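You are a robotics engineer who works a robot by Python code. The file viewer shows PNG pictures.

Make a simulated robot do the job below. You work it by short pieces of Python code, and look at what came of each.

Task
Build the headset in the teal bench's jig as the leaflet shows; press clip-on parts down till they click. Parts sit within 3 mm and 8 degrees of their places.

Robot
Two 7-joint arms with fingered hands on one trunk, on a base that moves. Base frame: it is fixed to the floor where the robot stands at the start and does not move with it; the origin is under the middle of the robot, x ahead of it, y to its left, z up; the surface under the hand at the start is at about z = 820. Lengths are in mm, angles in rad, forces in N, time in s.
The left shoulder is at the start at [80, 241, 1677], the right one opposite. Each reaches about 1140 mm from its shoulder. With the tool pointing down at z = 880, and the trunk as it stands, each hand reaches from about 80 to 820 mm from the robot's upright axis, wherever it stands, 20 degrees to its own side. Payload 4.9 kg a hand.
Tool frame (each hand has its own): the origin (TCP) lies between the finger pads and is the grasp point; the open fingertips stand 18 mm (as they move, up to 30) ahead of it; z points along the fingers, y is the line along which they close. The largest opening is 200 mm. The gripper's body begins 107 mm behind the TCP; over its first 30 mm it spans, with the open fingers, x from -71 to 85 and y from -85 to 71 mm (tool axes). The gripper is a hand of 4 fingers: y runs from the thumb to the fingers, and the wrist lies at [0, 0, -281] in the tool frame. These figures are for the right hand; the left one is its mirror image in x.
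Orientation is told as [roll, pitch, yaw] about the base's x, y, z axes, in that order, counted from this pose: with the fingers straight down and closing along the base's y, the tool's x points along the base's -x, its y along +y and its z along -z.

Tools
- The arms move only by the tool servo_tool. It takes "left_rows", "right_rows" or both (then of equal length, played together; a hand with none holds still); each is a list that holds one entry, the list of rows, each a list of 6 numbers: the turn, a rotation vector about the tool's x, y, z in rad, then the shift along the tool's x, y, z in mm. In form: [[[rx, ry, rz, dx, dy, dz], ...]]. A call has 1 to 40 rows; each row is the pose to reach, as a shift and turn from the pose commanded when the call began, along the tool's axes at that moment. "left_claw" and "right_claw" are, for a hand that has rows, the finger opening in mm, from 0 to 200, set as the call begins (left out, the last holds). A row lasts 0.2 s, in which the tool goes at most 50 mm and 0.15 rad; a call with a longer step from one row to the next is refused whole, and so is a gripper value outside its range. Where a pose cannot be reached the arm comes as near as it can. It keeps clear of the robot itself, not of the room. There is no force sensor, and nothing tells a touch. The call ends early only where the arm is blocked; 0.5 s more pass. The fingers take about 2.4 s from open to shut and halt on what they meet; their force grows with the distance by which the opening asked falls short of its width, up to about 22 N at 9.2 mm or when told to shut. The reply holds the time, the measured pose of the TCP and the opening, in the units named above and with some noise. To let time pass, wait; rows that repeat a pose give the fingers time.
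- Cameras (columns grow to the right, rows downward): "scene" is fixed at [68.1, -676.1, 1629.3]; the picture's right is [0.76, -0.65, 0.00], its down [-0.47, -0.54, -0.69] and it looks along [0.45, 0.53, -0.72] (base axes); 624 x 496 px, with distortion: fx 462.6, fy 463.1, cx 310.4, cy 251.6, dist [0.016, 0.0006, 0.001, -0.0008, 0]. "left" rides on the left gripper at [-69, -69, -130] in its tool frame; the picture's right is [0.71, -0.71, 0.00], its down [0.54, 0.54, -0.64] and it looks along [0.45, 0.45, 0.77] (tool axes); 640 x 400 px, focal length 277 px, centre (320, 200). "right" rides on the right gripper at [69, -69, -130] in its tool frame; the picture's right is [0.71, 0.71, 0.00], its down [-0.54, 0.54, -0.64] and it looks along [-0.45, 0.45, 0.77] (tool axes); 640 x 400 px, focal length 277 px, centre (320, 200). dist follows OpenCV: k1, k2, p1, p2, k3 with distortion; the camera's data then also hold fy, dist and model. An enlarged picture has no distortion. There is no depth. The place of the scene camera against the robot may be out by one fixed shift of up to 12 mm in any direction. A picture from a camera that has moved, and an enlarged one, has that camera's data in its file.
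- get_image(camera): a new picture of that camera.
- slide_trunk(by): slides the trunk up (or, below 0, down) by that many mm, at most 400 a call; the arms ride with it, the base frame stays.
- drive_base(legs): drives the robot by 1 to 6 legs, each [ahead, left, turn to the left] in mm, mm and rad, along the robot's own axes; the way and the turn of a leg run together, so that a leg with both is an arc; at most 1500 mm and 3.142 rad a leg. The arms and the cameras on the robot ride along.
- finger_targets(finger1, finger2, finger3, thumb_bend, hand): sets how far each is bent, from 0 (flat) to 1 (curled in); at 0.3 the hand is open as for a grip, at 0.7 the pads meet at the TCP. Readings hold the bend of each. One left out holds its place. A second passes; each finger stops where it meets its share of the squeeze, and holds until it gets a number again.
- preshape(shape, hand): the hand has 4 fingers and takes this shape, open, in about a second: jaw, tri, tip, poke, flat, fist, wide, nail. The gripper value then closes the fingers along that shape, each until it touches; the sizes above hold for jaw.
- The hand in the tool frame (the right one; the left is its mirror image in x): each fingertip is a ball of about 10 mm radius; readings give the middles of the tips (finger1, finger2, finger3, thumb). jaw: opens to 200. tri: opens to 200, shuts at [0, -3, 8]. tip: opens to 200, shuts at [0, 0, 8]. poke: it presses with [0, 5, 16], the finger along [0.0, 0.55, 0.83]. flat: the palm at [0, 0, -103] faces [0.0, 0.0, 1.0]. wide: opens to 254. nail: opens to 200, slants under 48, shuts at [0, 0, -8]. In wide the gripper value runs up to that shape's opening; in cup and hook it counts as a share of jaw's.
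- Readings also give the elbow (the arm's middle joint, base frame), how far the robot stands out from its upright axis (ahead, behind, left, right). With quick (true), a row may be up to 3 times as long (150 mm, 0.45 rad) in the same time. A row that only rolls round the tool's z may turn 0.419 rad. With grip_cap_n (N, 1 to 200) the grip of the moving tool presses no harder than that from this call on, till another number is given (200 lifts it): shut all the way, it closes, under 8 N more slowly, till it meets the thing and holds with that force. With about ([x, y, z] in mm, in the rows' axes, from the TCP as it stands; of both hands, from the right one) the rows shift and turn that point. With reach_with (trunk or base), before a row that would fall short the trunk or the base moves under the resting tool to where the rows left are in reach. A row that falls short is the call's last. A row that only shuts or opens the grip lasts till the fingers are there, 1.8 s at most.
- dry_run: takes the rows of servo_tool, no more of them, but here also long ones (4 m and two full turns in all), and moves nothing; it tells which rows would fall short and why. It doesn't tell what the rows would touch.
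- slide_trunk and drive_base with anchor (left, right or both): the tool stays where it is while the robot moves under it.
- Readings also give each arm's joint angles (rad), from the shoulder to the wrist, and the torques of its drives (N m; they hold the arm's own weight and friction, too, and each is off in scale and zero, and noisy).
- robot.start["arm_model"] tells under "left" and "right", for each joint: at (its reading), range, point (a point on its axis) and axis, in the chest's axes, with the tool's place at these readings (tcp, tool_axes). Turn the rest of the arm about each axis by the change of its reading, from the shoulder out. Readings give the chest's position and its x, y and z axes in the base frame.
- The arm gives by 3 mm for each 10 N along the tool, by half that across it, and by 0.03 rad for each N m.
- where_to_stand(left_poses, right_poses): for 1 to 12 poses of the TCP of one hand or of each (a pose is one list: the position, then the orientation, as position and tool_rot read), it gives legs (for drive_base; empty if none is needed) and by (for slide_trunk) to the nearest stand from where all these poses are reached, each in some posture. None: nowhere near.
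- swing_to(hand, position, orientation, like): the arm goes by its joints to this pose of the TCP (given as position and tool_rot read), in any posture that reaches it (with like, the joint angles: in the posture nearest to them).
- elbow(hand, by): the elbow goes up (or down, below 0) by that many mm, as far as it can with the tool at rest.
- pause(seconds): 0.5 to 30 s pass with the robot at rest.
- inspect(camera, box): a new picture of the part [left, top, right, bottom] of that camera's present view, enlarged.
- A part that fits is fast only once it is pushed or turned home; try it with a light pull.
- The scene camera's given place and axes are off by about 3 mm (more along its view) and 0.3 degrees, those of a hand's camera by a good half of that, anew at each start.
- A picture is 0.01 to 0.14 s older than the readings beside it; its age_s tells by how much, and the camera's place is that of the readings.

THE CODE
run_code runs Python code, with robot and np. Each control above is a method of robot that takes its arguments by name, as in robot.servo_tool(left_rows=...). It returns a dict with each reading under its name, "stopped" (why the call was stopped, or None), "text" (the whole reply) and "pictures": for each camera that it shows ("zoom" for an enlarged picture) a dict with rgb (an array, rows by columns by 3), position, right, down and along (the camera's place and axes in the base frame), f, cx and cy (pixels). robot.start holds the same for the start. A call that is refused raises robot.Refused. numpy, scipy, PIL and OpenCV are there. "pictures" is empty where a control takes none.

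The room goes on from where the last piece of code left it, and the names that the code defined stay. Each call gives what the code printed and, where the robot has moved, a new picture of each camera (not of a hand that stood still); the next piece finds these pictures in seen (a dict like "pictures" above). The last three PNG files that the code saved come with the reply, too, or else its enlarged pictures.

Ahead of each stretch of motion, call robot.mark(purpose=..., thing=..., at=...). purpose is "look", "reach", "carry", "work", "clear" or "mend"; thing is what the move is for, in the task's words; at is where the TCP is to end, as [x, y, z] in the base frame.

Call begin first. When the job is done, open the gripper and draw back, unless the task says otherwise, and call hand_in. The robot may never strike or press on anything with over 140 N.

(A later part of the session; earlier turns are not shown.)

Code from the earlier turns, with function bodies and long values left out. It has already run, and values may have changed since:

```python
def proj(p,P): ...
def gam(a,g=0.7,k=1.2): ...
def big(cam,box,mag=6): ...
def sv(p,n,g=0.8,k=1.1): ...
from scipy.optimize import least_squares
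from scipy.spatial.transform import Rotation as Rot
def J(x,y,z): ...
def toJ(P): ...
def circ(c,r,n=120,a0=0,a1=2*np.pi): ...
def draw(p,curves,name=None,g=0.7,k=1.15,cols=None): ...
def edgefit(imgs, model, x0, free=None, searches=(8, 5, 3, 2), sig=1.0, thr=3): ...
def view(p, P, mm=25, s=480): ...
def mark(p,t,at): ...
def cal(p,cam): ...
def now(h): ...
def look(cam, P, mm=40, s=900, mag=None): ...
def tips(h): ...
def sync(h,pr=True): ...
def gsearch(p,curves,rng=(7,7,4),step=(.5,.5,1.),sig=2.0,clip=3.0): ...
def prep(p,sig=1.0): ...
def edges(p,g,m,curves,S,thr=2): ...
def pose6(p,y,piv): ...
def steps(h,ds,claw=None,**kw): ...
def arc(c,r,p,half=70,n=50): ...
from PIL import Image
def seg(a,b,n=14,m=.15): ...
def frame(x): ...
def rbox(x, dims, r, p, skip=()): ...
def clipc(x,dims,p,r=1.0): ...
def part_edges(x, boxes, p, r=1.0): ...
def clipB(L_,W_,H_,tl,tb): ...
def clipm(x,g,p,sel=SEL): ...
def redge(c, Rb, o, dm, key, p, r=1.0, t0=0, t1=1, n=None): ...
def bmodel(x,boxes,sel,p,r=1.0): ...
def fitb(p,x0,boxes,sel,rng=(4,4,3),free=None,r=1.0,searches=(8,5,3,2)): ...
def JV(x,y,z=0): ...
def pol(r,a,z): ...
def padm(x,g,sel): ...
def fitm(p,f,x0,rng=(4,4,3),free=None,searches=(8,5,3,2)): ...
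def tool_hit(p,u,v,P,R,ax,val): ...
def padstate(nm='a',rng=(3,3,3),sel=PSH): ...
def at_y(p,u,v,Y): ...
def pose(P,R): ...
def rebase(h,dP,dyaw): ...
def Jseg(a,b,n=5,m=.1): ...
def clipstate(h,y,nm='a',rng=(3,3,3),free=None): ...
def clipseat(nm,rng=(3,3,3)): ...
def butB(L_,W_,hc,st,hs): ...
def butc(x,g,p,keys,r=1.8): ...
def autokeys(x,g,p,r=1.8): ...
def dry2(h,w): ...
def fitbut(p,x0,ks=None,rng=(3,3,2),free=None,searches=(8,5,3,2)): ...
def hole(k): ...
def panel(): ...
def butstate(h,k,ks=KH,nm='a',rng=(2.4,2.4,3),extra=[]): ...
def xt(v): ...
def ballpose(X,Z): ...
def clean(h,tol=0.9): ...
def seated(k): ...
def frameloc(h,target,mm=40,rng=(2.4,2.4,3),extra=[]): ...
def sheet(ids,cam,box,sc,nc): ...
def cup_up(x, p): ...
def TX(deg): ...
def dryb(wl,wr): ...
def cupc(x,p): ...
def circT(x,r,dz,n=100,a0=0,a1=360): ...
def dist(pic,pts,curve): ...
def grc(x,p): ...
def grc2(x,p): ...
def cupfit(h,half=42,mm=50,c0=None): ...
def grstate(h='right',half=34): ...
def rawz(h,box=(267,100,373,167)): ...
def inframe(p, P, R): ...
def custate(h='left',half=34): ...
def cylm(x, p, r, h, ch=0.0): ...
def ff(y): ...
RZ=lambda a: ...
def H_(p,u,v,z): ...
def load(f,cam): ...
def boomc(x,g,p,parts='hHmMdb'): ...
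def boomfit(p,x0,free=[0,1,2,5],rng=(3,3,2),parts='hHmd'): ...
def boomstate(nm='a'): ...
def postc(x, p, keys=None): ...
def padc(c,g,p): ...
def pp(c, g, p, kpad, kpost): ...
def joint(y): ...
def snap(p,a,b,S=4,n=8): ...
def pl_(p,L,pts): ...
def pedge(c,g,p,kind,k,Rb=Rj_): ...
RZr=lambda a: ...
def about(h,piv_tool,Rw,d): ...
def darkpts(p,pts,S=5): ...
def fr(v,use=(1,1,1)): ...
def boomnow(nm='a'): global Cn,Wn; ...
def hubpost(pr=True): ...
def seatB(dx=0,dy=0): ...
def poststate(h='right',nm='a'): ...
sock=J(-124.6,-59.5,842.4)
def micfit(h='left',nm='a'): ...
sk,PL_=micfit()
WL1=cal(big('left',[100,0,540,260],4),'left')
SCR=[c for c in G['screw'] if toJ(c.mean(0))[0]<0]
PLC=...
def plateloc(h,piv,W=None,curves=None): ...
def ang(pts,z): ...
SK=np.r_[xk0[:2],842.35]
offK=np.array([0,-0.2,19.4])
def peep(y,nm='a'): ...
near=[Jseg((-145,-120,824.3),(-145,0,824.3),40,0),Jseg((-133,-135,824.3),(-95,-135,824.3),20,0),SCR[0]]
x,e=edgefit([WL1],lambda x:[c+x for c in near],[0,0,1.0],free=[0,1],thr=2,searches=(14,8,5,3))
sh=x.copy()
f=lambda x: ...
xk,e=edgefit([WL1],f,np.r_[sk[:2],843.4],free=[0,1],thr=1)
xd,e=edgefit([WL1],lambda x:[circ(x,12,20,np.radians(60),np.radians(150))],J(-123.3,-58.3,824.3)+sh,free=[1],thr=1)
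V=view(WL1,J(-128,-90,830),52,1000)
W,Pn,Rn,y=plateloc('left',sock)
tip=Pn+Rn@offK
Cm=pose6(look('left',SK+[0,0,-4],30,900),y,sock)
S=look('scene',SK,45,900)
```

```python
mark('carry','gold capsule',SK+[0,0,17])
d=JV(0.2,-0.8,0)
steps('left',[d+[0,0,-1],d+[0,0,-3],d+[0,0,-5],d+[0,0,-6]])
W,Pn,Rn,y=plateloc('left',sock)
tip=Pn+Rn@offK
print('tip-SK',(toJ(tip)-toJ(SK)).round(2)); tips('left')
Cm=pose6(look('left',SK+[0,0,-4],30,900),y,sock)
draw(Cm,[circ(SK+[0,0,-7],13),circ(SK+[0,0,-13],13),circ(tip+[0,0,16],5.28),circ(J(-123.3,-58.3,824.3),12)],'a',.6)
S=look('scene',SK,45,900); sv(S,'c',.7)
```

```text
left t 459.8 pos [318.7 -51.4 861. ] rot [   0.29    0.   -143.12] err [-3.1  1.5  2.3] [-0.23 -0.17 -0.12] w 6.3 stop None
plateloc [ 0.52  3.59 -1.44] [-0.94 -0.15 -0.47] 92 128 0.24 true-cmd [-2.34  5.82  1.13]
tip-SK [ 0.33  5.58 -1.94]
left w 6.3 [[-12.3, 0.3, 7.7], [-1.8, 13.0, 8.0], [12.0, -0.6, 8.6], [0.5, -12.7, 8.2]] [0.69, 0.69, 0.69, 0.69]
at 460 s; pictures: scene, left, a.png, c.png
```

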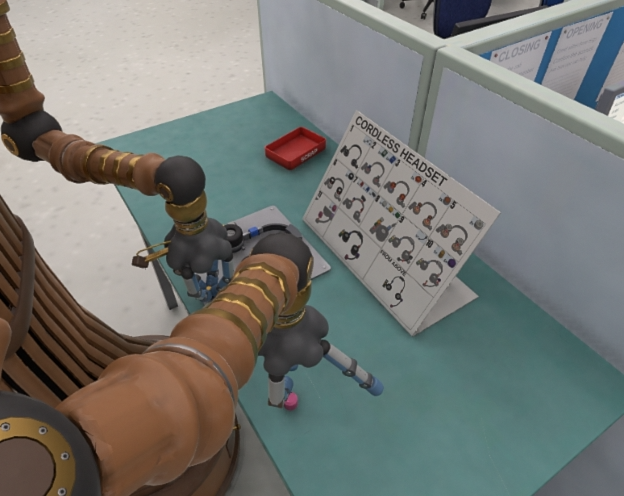

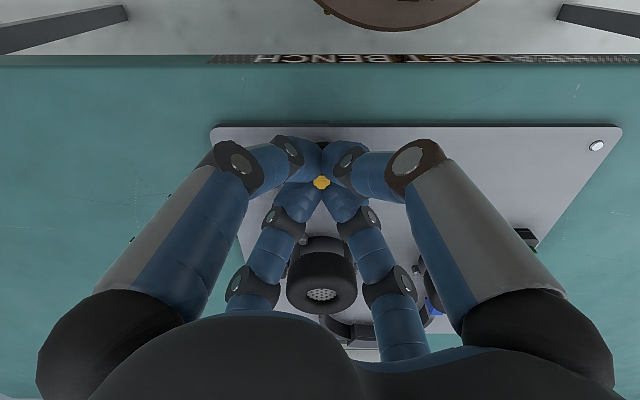

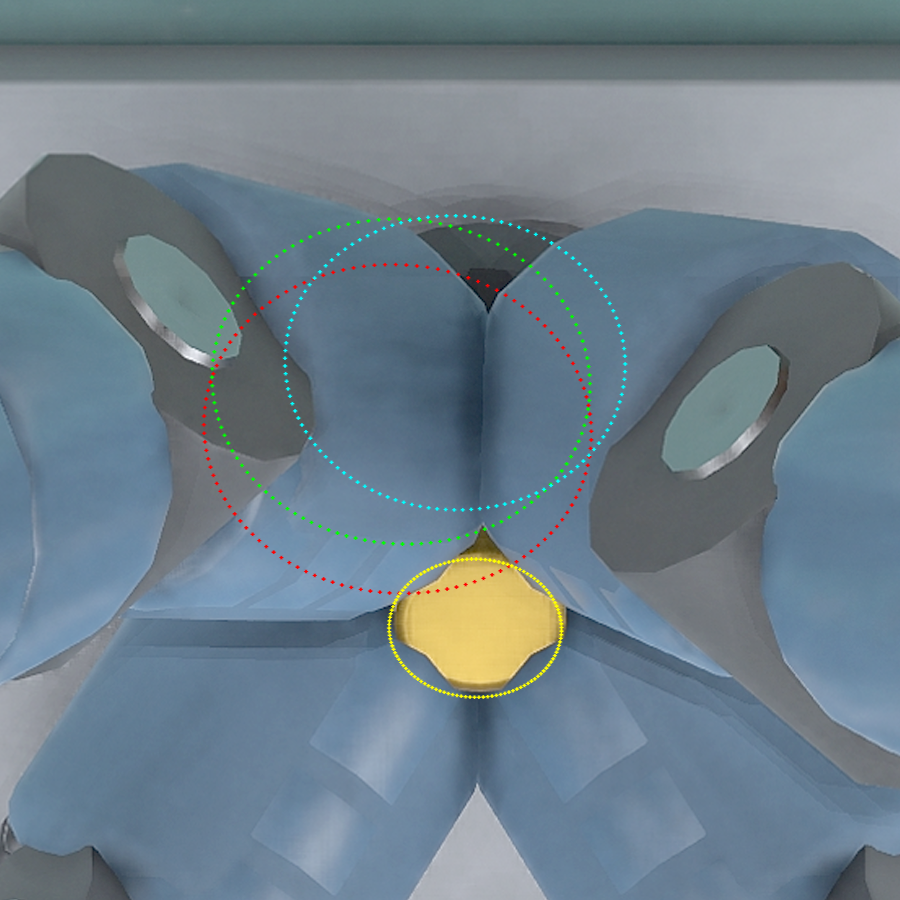

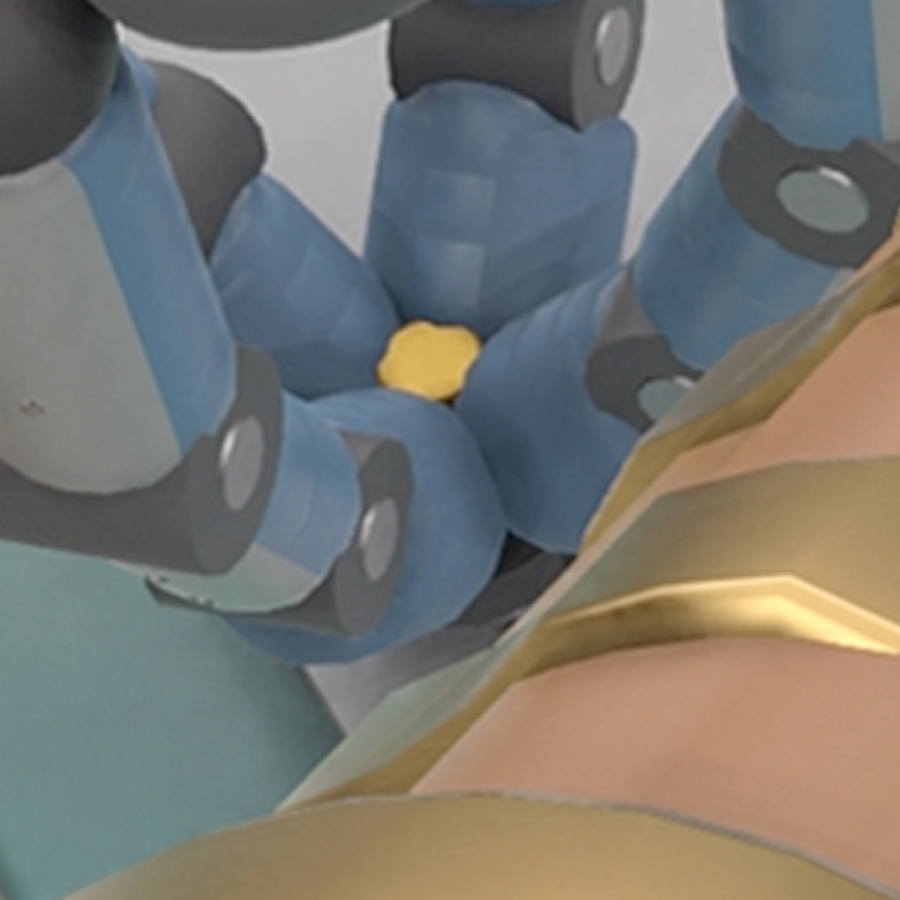

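```python
for k in range(3):
    W,Pn,Rn,y=plateloc('left',sock); print('tip-SK',(toJ(Pn+Rn@offK)-toJ(SK)).round(2))
draw(W,PLC,'a',.8)
print(rawz('left'))
S=look('scene',SK,45,900)
for d in [JV(1,0,0),JV(0,1,0),JV(0,0,1)]: print(proj(S,SK+[0,0,18]+d)-proj(S,SK+[0,0,18]))
```

```text
plateloc [-1.66 -2.58  1.34] [-0.18 -0.06 -0.12] 90 128 0.19 true-cmd [-4.49 -0.59  3.91]
tip-SK [-0.96 -0.82  0.83]
plateloc [-1.59 -2.65  1.19] [-0.13 -0.07 -0.09] 87 128 0.2 true-cmd [-4.42 -0.68  3.76]
tip-SK [-0.88 -0.88  0.69]
plateloc [ 0.3   3.76 -0.96] [-1.13 -0.23 -0.55] 92 128 0.24 true-cmd [-2.58  6.06  1.61]
tip-SK [ 0.1   5.73 -1.46]
[[[ 59  89  91]
  [ 62  93  94]
  [ 62  94  95]
  ...
  [ 71  99  99]
  [ 69  97  98]
  [ 68  97  98]]

 [[ 63  93  96]
  [ 65  95  98]
  [ 68  99 101]
  ...
  [ 66  94  94]
  [ 66  94  95]
  [ 63  92  92]]

 [[ 66  96  99]
  [ 67  97 100]
  [ 67  98 100]
  ...
  [ 67  96  96]
  [ 69  97  97]
  [ 67  95  96]]

 ...

 [[ 43  68  84]
  [ 43  67  84]
  [ 42  67  84]
  ...
  [ 47  72  91]
  [ 48  73  91]
  [ 47  72  90]]

 [[ 44  69  85]
  [ 43  69  85]
  [ 41  67  84]
  ...
  [ 47  72  90]
  [ 47  72  91]
  [ 47  72  91]]

 [[ 41  67  82]
  [ 41  67  83]
  [ 41  67  84]
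  ...
  [ 47  72  90]
  [ 46  71  90]
  [ 47  72  92]]]
[ 9.348 -4.25 ]
[-4.182 -6.558]
[-1.633 -6.494]
at 460 s; pictures: none, as the robot has not moved
```

```python
def avgz(h,box,n=6):
    ps=[robot.inspect(camera=h,box=list(box))['pictures']['zoom'] for _ in range(n)]
    q=dict(ps[-1]); q['rgb']=np.mean([p['rgb'].astype(float) for p in ps],0); return q
Z=avgz('left',(270,120,376,186))
a=Z['rgb']; print(a.shape)
b=np.clip((a/255)**0.5*1.6-0.35,0,1)*255
Image.fromarray(b.astype(np.uint8)).resize((a.shape[1]*2,a.shape[0]*2),Image.BICUBIC).save('a.png')
Sx=look('scene',SK+[0,0,-6],20,900)
a=Sx['rgb'].astype(float); Image.fromarray((np.clip((a/255)**0.5*1.9-0.35,0,1)*255).astype(np.uint8)).save('b.png')
W=cal(big('left',[60,0,640,200],4),'left'); draw(W,PLC,'c',.8); print(W['rgb'].shape, [toJ(c[0]).round(1).tolist()+toJ(c[-1]).round(1).tolist() for c in PLC])
```

```text
(400, 640, 3)
(800, 2320, 3) [[-145.0, -120.0, 824.3, -145.0, 120.0, 824.3], [-133.0, -135.0, 824.3, -100.0, -135.0, 824.3], [-133.0, 135.0, 824.3, -85.0, 135.0, 824.3], [-129.2, -122.4, 824.8, -129.4, -123.4, 824.8], [-129.2, 122.4, 824.8, -129.4, 121.5, 824.8]]
at 460 s; pictures: a.png, b.png
```

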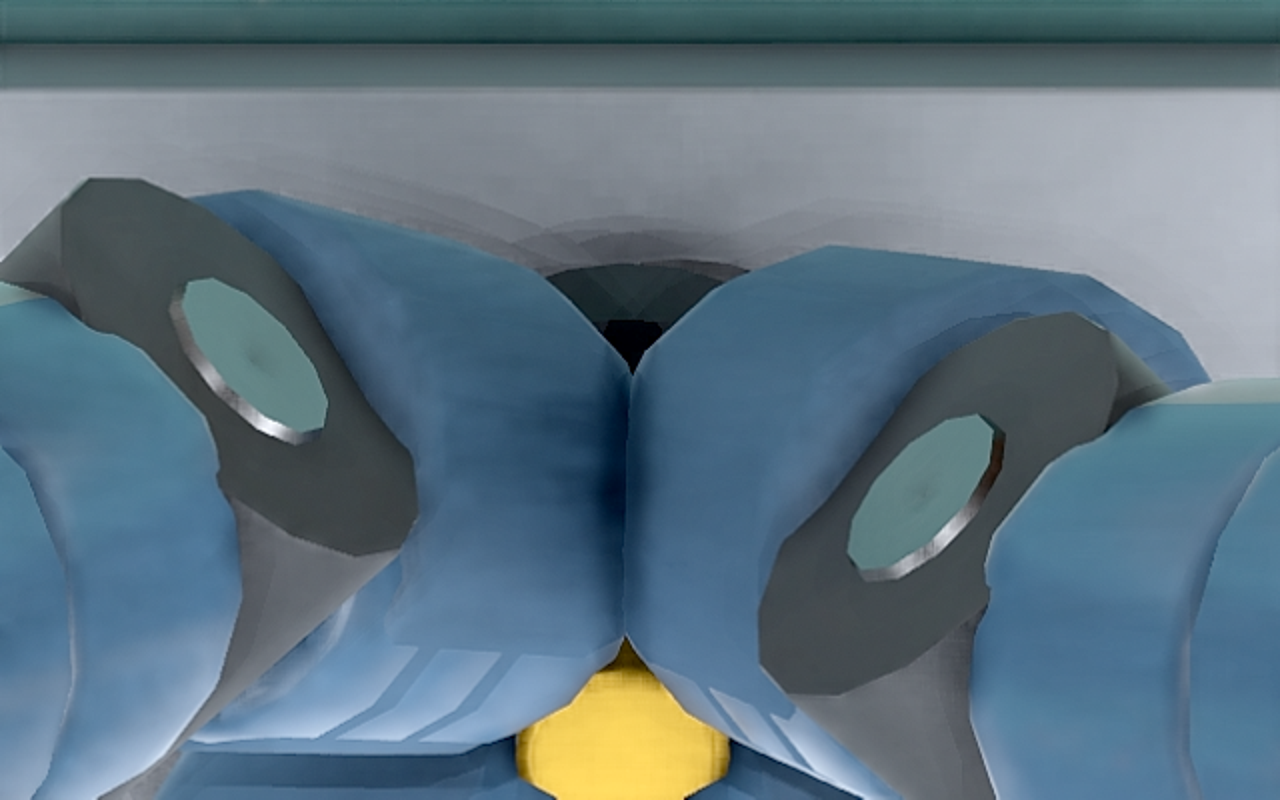

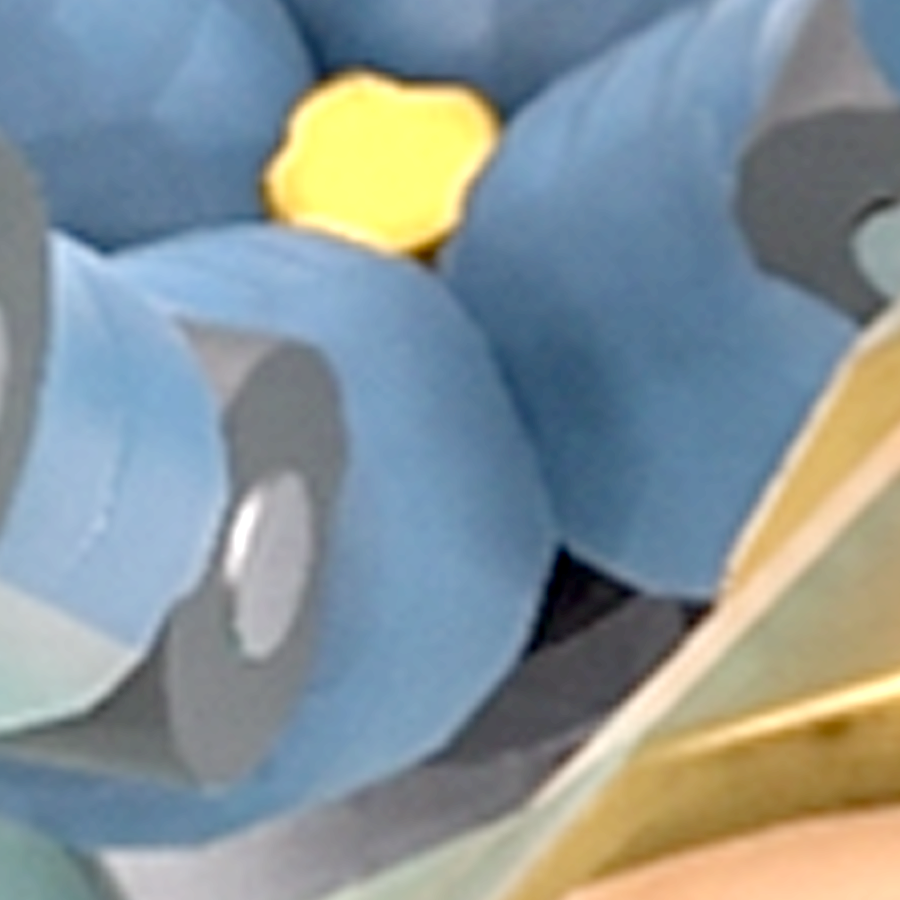

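```python
W0=cal(big('left',[200,100,640,200],4),'left')
y0=np.r_[-1.62,-2.6,1.27,np.radians([-.15,-.065,-.1])]
Wp=pose6(W0,y0,sock)
draw(Wp,PLC+[circ(SK+[0,0,-7],13),circ(SK+[0,0,-13],13)],'a',.8)
Cm=pose6(look('left',SK+[0,0,-12],16,900),y0,sock)
draw(Cm,[circ(SK+[0,0,-7],13,120),circ(SK+[0,0,-13],13,120),circ(J(-123.3,-58.3,824.3),12,120),circ(SK+[0,0,-7],9,120)],'b',.45)
for k in range(4): print(now('left')[0].round(2))
```

```text
[319.03 -51.02 861.24]
[319.03 -51.02 861.24]
[319.03 -51.02 861.24]
[319.03 -51.02 861.24]
at 460 s; pictures: a.png, b.png
```

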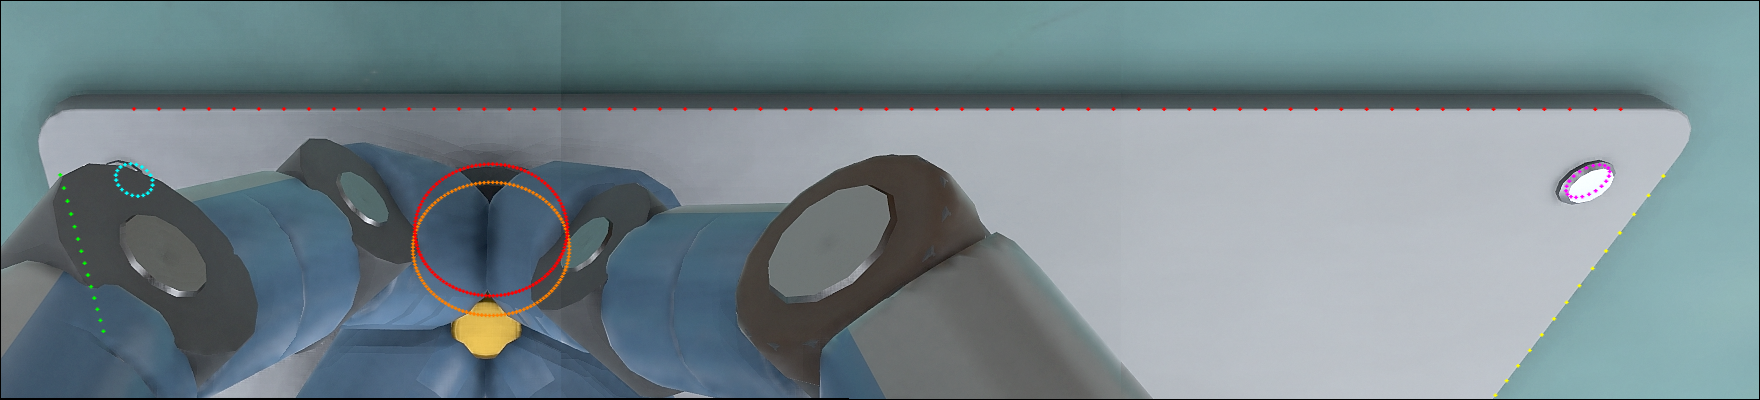

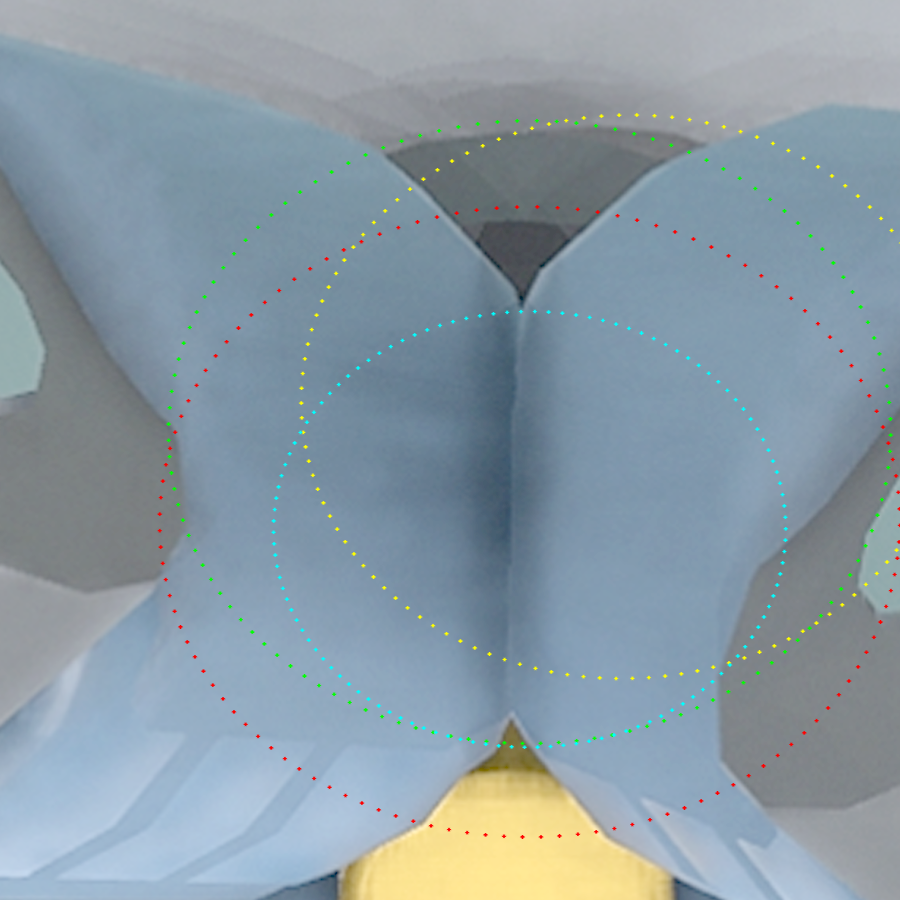

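```python
def seg(a,b,n): return np.linspace(a,b,n)
PL2=[PLC[0],seg(J(-134,-135,824.3),J(-125.5,-135,824.3),12),seg(J(-133,135,824.3),J(-60,135,824.3),24)]
def plate2(cs,y,W=None,wr=.5):
    P,R=sync('left',False); W=W or cal(big('left',[200,100,640,220],5),'left'); pts=np.concatenate(cs); pre=prep(W,1.0); piv=sock
    for S in(14,8,5,3,2):
        ok,e,n=edges(pose6(W,y,piv),*pre,cs,S)
        r=least_squares(lambda y:np.r_[((proj(pose6(W,y,piv),pts[ok])-e[ok])*n[ok]).sum(1),y[3:]/np.array([.003,.003,.01])*wr],y,loss='cauchy',f_scale=S/3,x_scale=[1,1,1,.005,.005,.005]); y=r.x
    Rr_=Rot.from_rotvec(y[3:]).as_matrix(); Pn=piv+Rr_@(P-piv)+y[:3]
    print(y[:3].round(2),np.degrees(y[3:]).round(2),ok.sum(),len(ok),np.median(abs(r.fun)).round(2),'tip-SK',(toJ(Pn+Rr_@R@offK)-toJ(SK)).round(2))
    return W,y
for k in range(2):
    W1,y1=plate2(PL2,np.r_[-.5,-.5,0,0,0,0])
Wp=pose6(W1,y1,sock); draw(Wp,PL2+PLC[3:]+[circ(SK+[0,0,-7],13),circ(SK+[0,0,-13],13)],'a',.8)
im=Image.open('a.png'); print(im.size); im.crop((0,0,1900,im.size[1])).save('a.png')
Cm=pose6(look('left',SK+[0,0,-12],16,900),y1,sock)
draw(Cm,[circ(SK+[0,0,-7],13,120),circ(SK+[0,0,-13],13,120),circ(J(-123.3,-58.3,824.3),12,120),circ(SK+[0,0,-7],9,120)],'b',.45)
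```

```text
[-0.43 -1.24 -0.6 ] [ 0.01 -0.   -0.04] 92 96 0.06 tip-SK [ 0.07  0.69 -1.11]
[-0.43 -1.24 -0.6 ] [ 0.01 -0.   -0.04] 93 96 0.07 tip-SK [ 0.08  0.68 -1.11]
(2200, 600)
at 460 s; pictures: a.png, b.png
```

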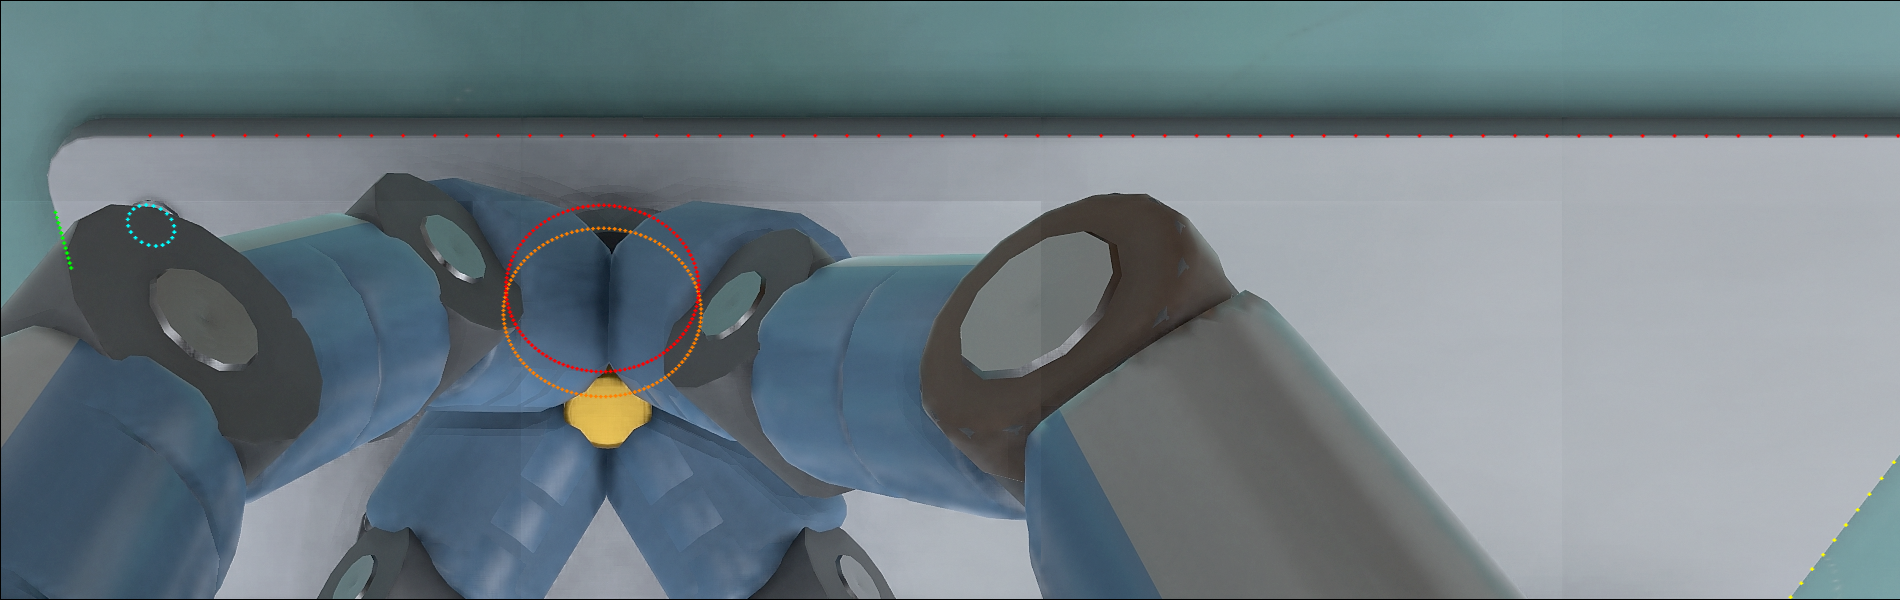

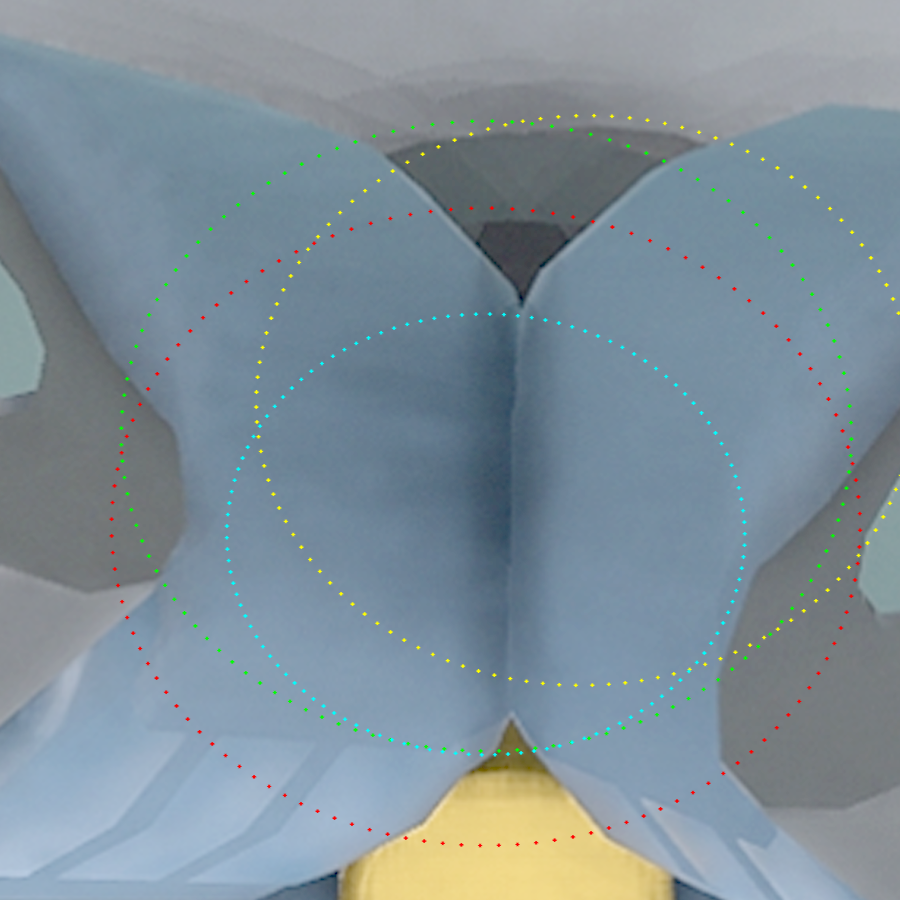

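```python
Z0=rawz('left')
mark('carry','gold capsule',SK+[0,0,19])
steps('left',[[0,0,.5],[0,0,1],[0,0,1],[0,0,1]],claw=16)
tips('left')
Z1=rawz('left')
Image.fromarray(gam(np.vstack([Z0,Z1]),.6,1.1)).resize((1280,1600)).save('a.png')
S=look('scene',SK,45,900); sv(S,'c',.7)
```

```text
left t 461.4 pos [320.5 -51.  860.1] rot [   0.17    0.11 -143.12] err [-1.3  1.9  0.4] [-0.07 -0.19 -0.13] w 17.0 stop None
left w 17.0 [[-17.5, -1.5, 7.6], [-0.4, 17.7, 7.7], [16.2, -1.2, 7.5], [-0.7, -18.3, 8.1]] [0.67, 0.67, 0.67, 0.67]
at 461 s; pictures: scene, left, a.png, c.png
```

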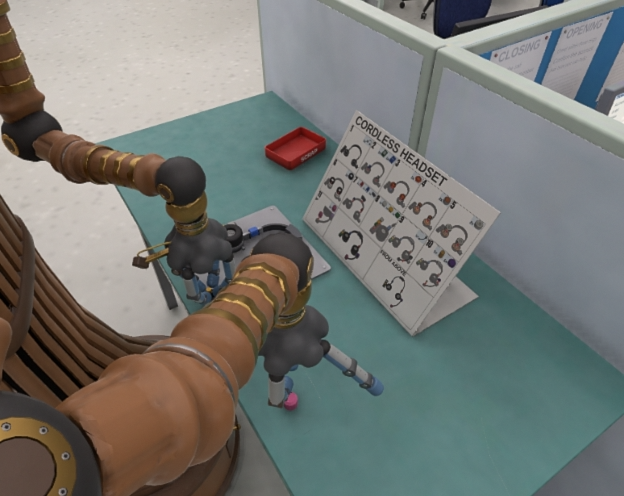

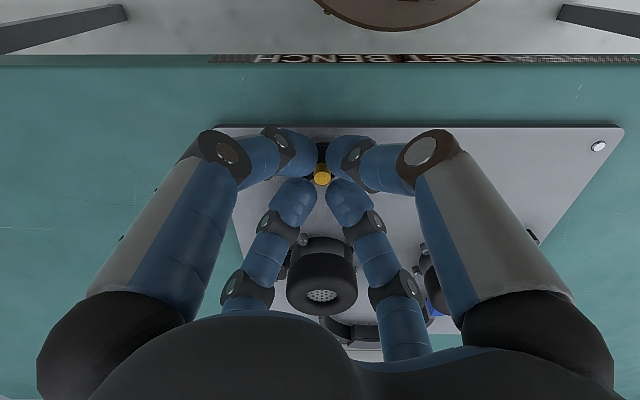

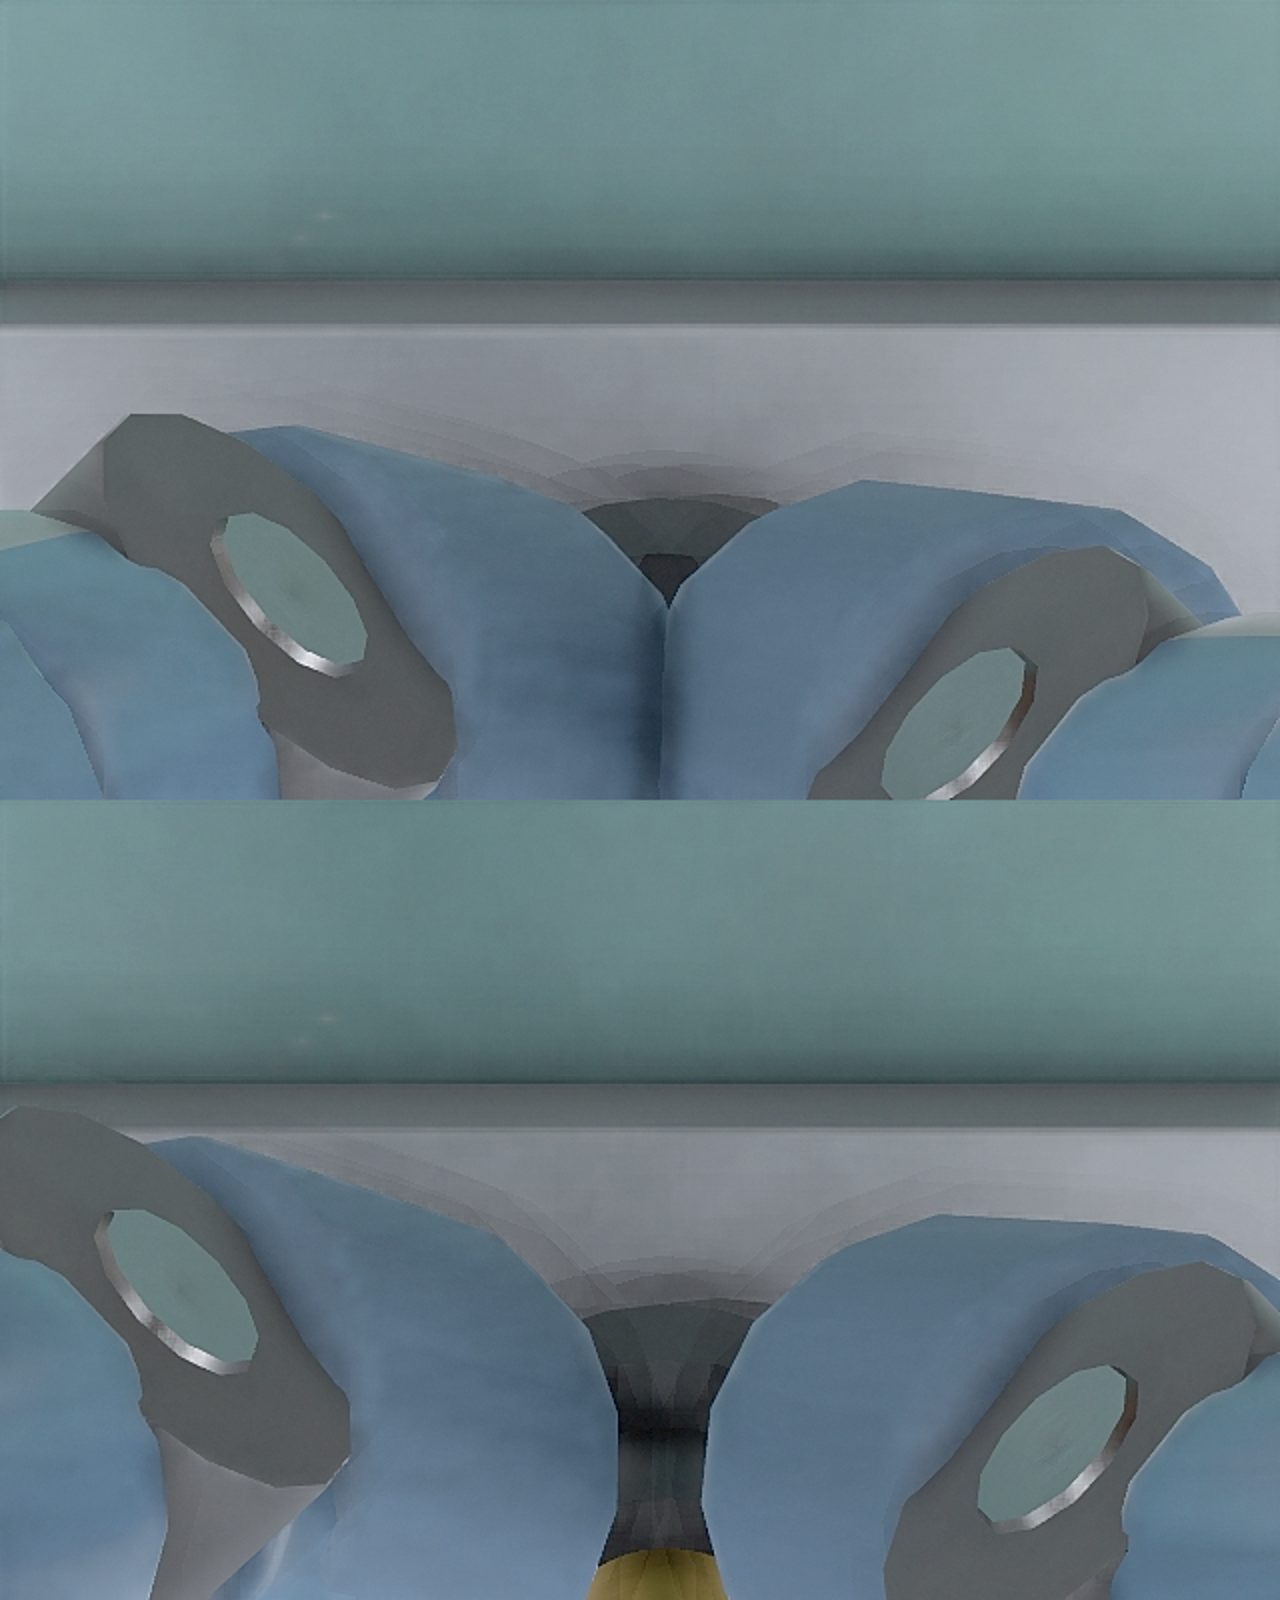

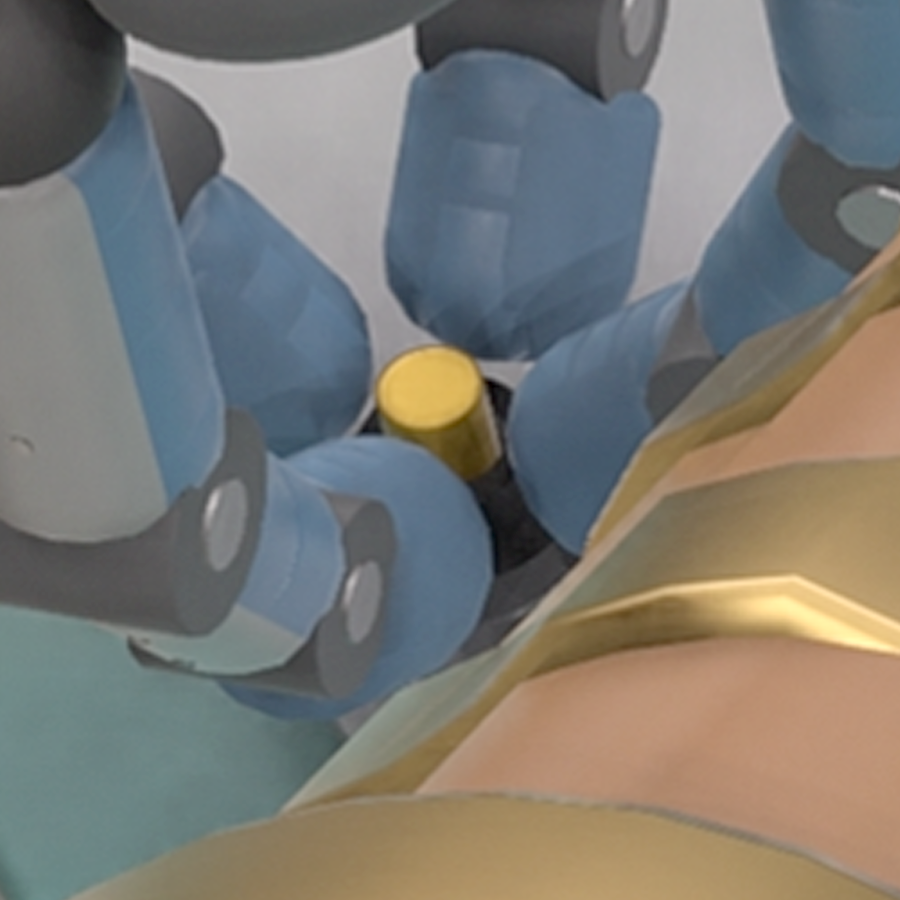

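```python
PL3=[seg(J(-145,-120,824.3),J(-145,-102,824.3),8),seg(J(-145,-80,824.3),J(-145,120,824.3),50),seg(J(-133,135,824.3),J(-70,135,824.3),24),seg(J(-55,-135,824.3),J(0,-135,824.3),20)]
W1=cal(big('left',[200,100,640,290],4),'left')
W1,y1=plate2(PL3,np.r_[-1.5,-1,0,0,0,0],W1)
draw(pose6(W1,y1,sock),PL3,'b',.8)
Cm=pose6(look('left',SK+[0,0,4],22,900),y1,sock)
Sx=look('scene',SK+[0,0,5],22,900)
f=lambda x:[circ(x,4.9,50)]
t0=SK+JV(0.3,1,10.5)
xa,e=edgefit([Cm],lambda x:[circ(np.r_[x[:2],853],5.0,50)],t0[:2],thr=1); print(toJ(np.r_[xa,853]),e)
xb,e=edgefit([Sx],lambda x:[circ(np.r_[x[:2],853],5.0,50)],t0[:2],thr=1); print(toJ(np.r_[xb,853]),e)
draw(Cm,[circ(np.r_[xa,853],5),circ(np.r_[xa,842.35],5.28),circ(np.r_[xa,842.35],9),circ(np.r_[xa,835.4],9)],'a',.5)
draw(Sx,[circ(np.r_[xb,853],5),circ(np.r_[xb,842.35],5.28),circ(np.r_[xb,842.35],9),circ(np.r_[xb,835.4],9)],'c',.5)
```

```text
[-3.72 -1.31  1.01] [-0.13  0.13  0.17] 36 102 0.04 tip-SK [-4.61  0.28 -1.93]
[-124.778  -60.896  853.   ] (0.7, 19, 29)
[-124.583  -61.055  853.   ] (0.36, 38, 42)
at 461 s; pictures: b.png, a.png, c.png
```

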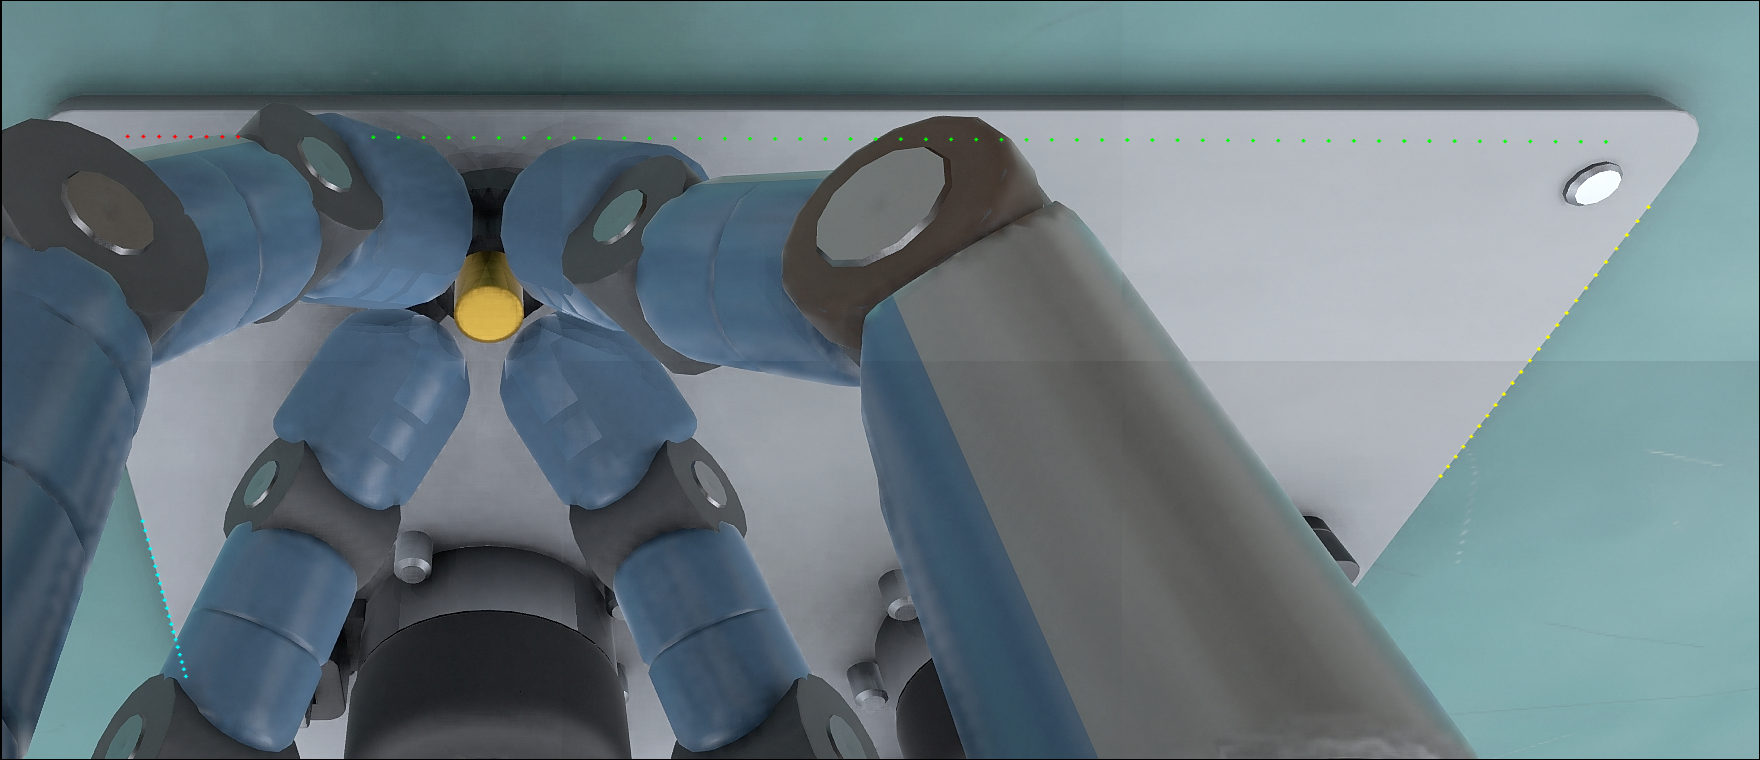

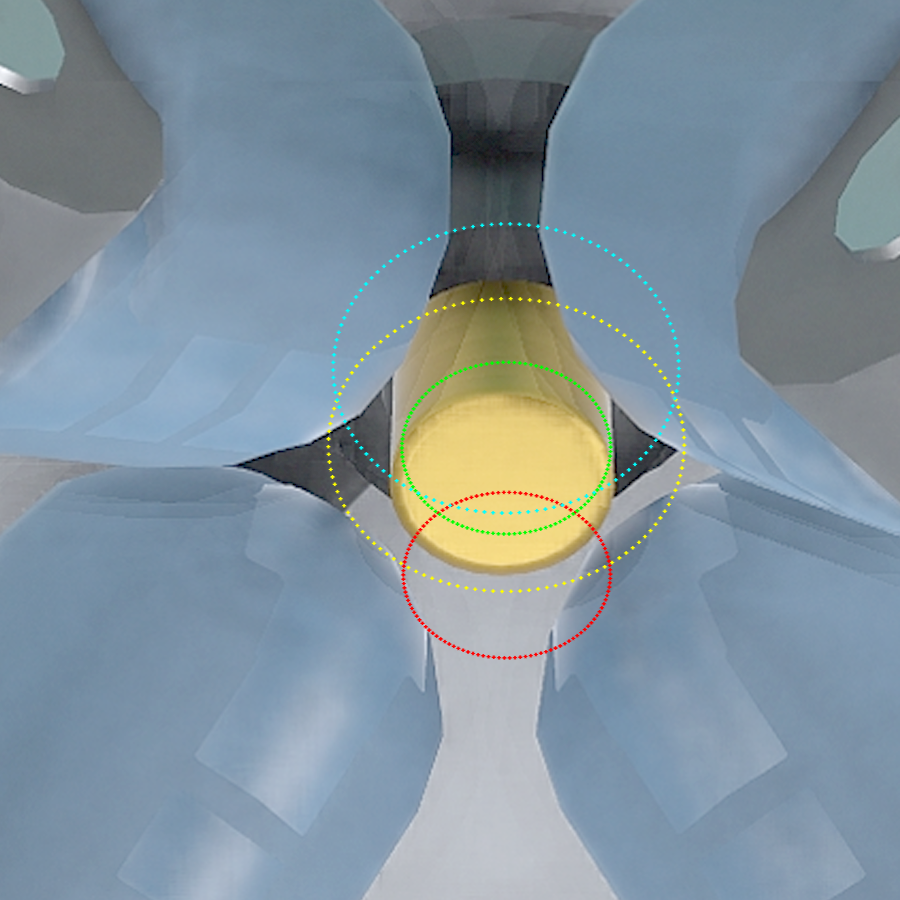

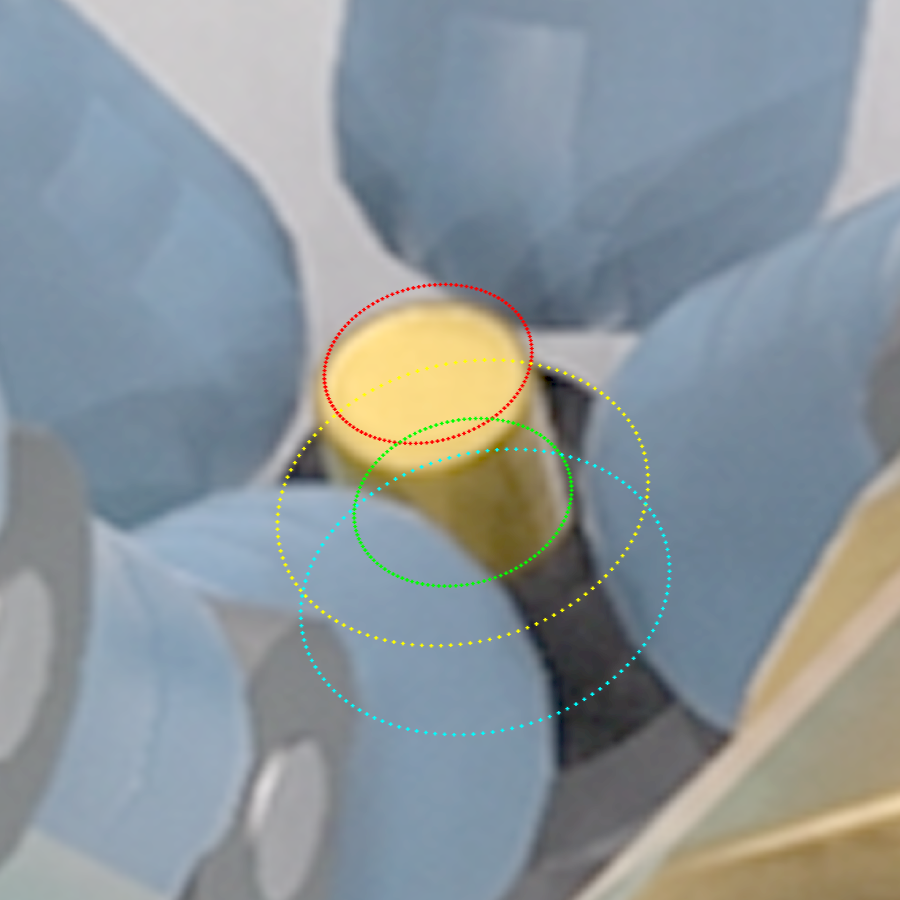

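```python
mark('work','gold capsule',SK+[0,0,29])
steps('left',[[0,0,5],[0,0,11]])
steps('left',[[0,0,0]],claw=0,grip_cap_n=22)
tips('left')
W1=cal(big('left',[200,100,640,290],4),'left')
PL4=[seg(J(-145,-120,824.3),J(-145,120,824.3),60),seg(J(-133,135,824.3),J(-70,135,824.3),24),seg(J(-55,-135,824.3),J(-20,-135,824.3),20)]
d,s=gsearch(W1,PL4,(4,4,3),sig=1.5); print(d)
W1,y1=plate2(PL4,np.r_[-d,0,0,0],W1)
draw(pose6(W1,y1,sock),PL4+[circ(SK+JV(.3,1.1,9),5.28)],'b',.8)
S=look('scene',SK,45,900); sv(S,'c',.7)
```

```text
left t 462.1 pos [319.1 -49.6 870.7] rot [   0.29    0.   -143.12] err [-2.7  3.3  0. ] [-0.23 -0.17 -0.12] w 17.0 stop None
left t 463.4 pos [319.2 -49.7 870.5] rot [   0.17    0.11 -143.12] err [-2.6  3.2 -0.2] [-0.07 -0.19 -0.13] w 0.1 stop None
left w 0.1 [[-12.4, 0.1, 9.2], [0.3, 11.3, 10.1], [11.5, -0.6, 10.1], [0.4, -9.9, 8.9]] [0.69, 0.69, 0.69, 0.7]
[1.5 1.5 0. ]
[-1.19 -1.33 -0.2 ] [-0.    0.01 -0.03] 86 104 0.0 tip-SK [-0.04  0.86  9.03]
at 463 s; pictures: scene, left, b.png, c.png
```

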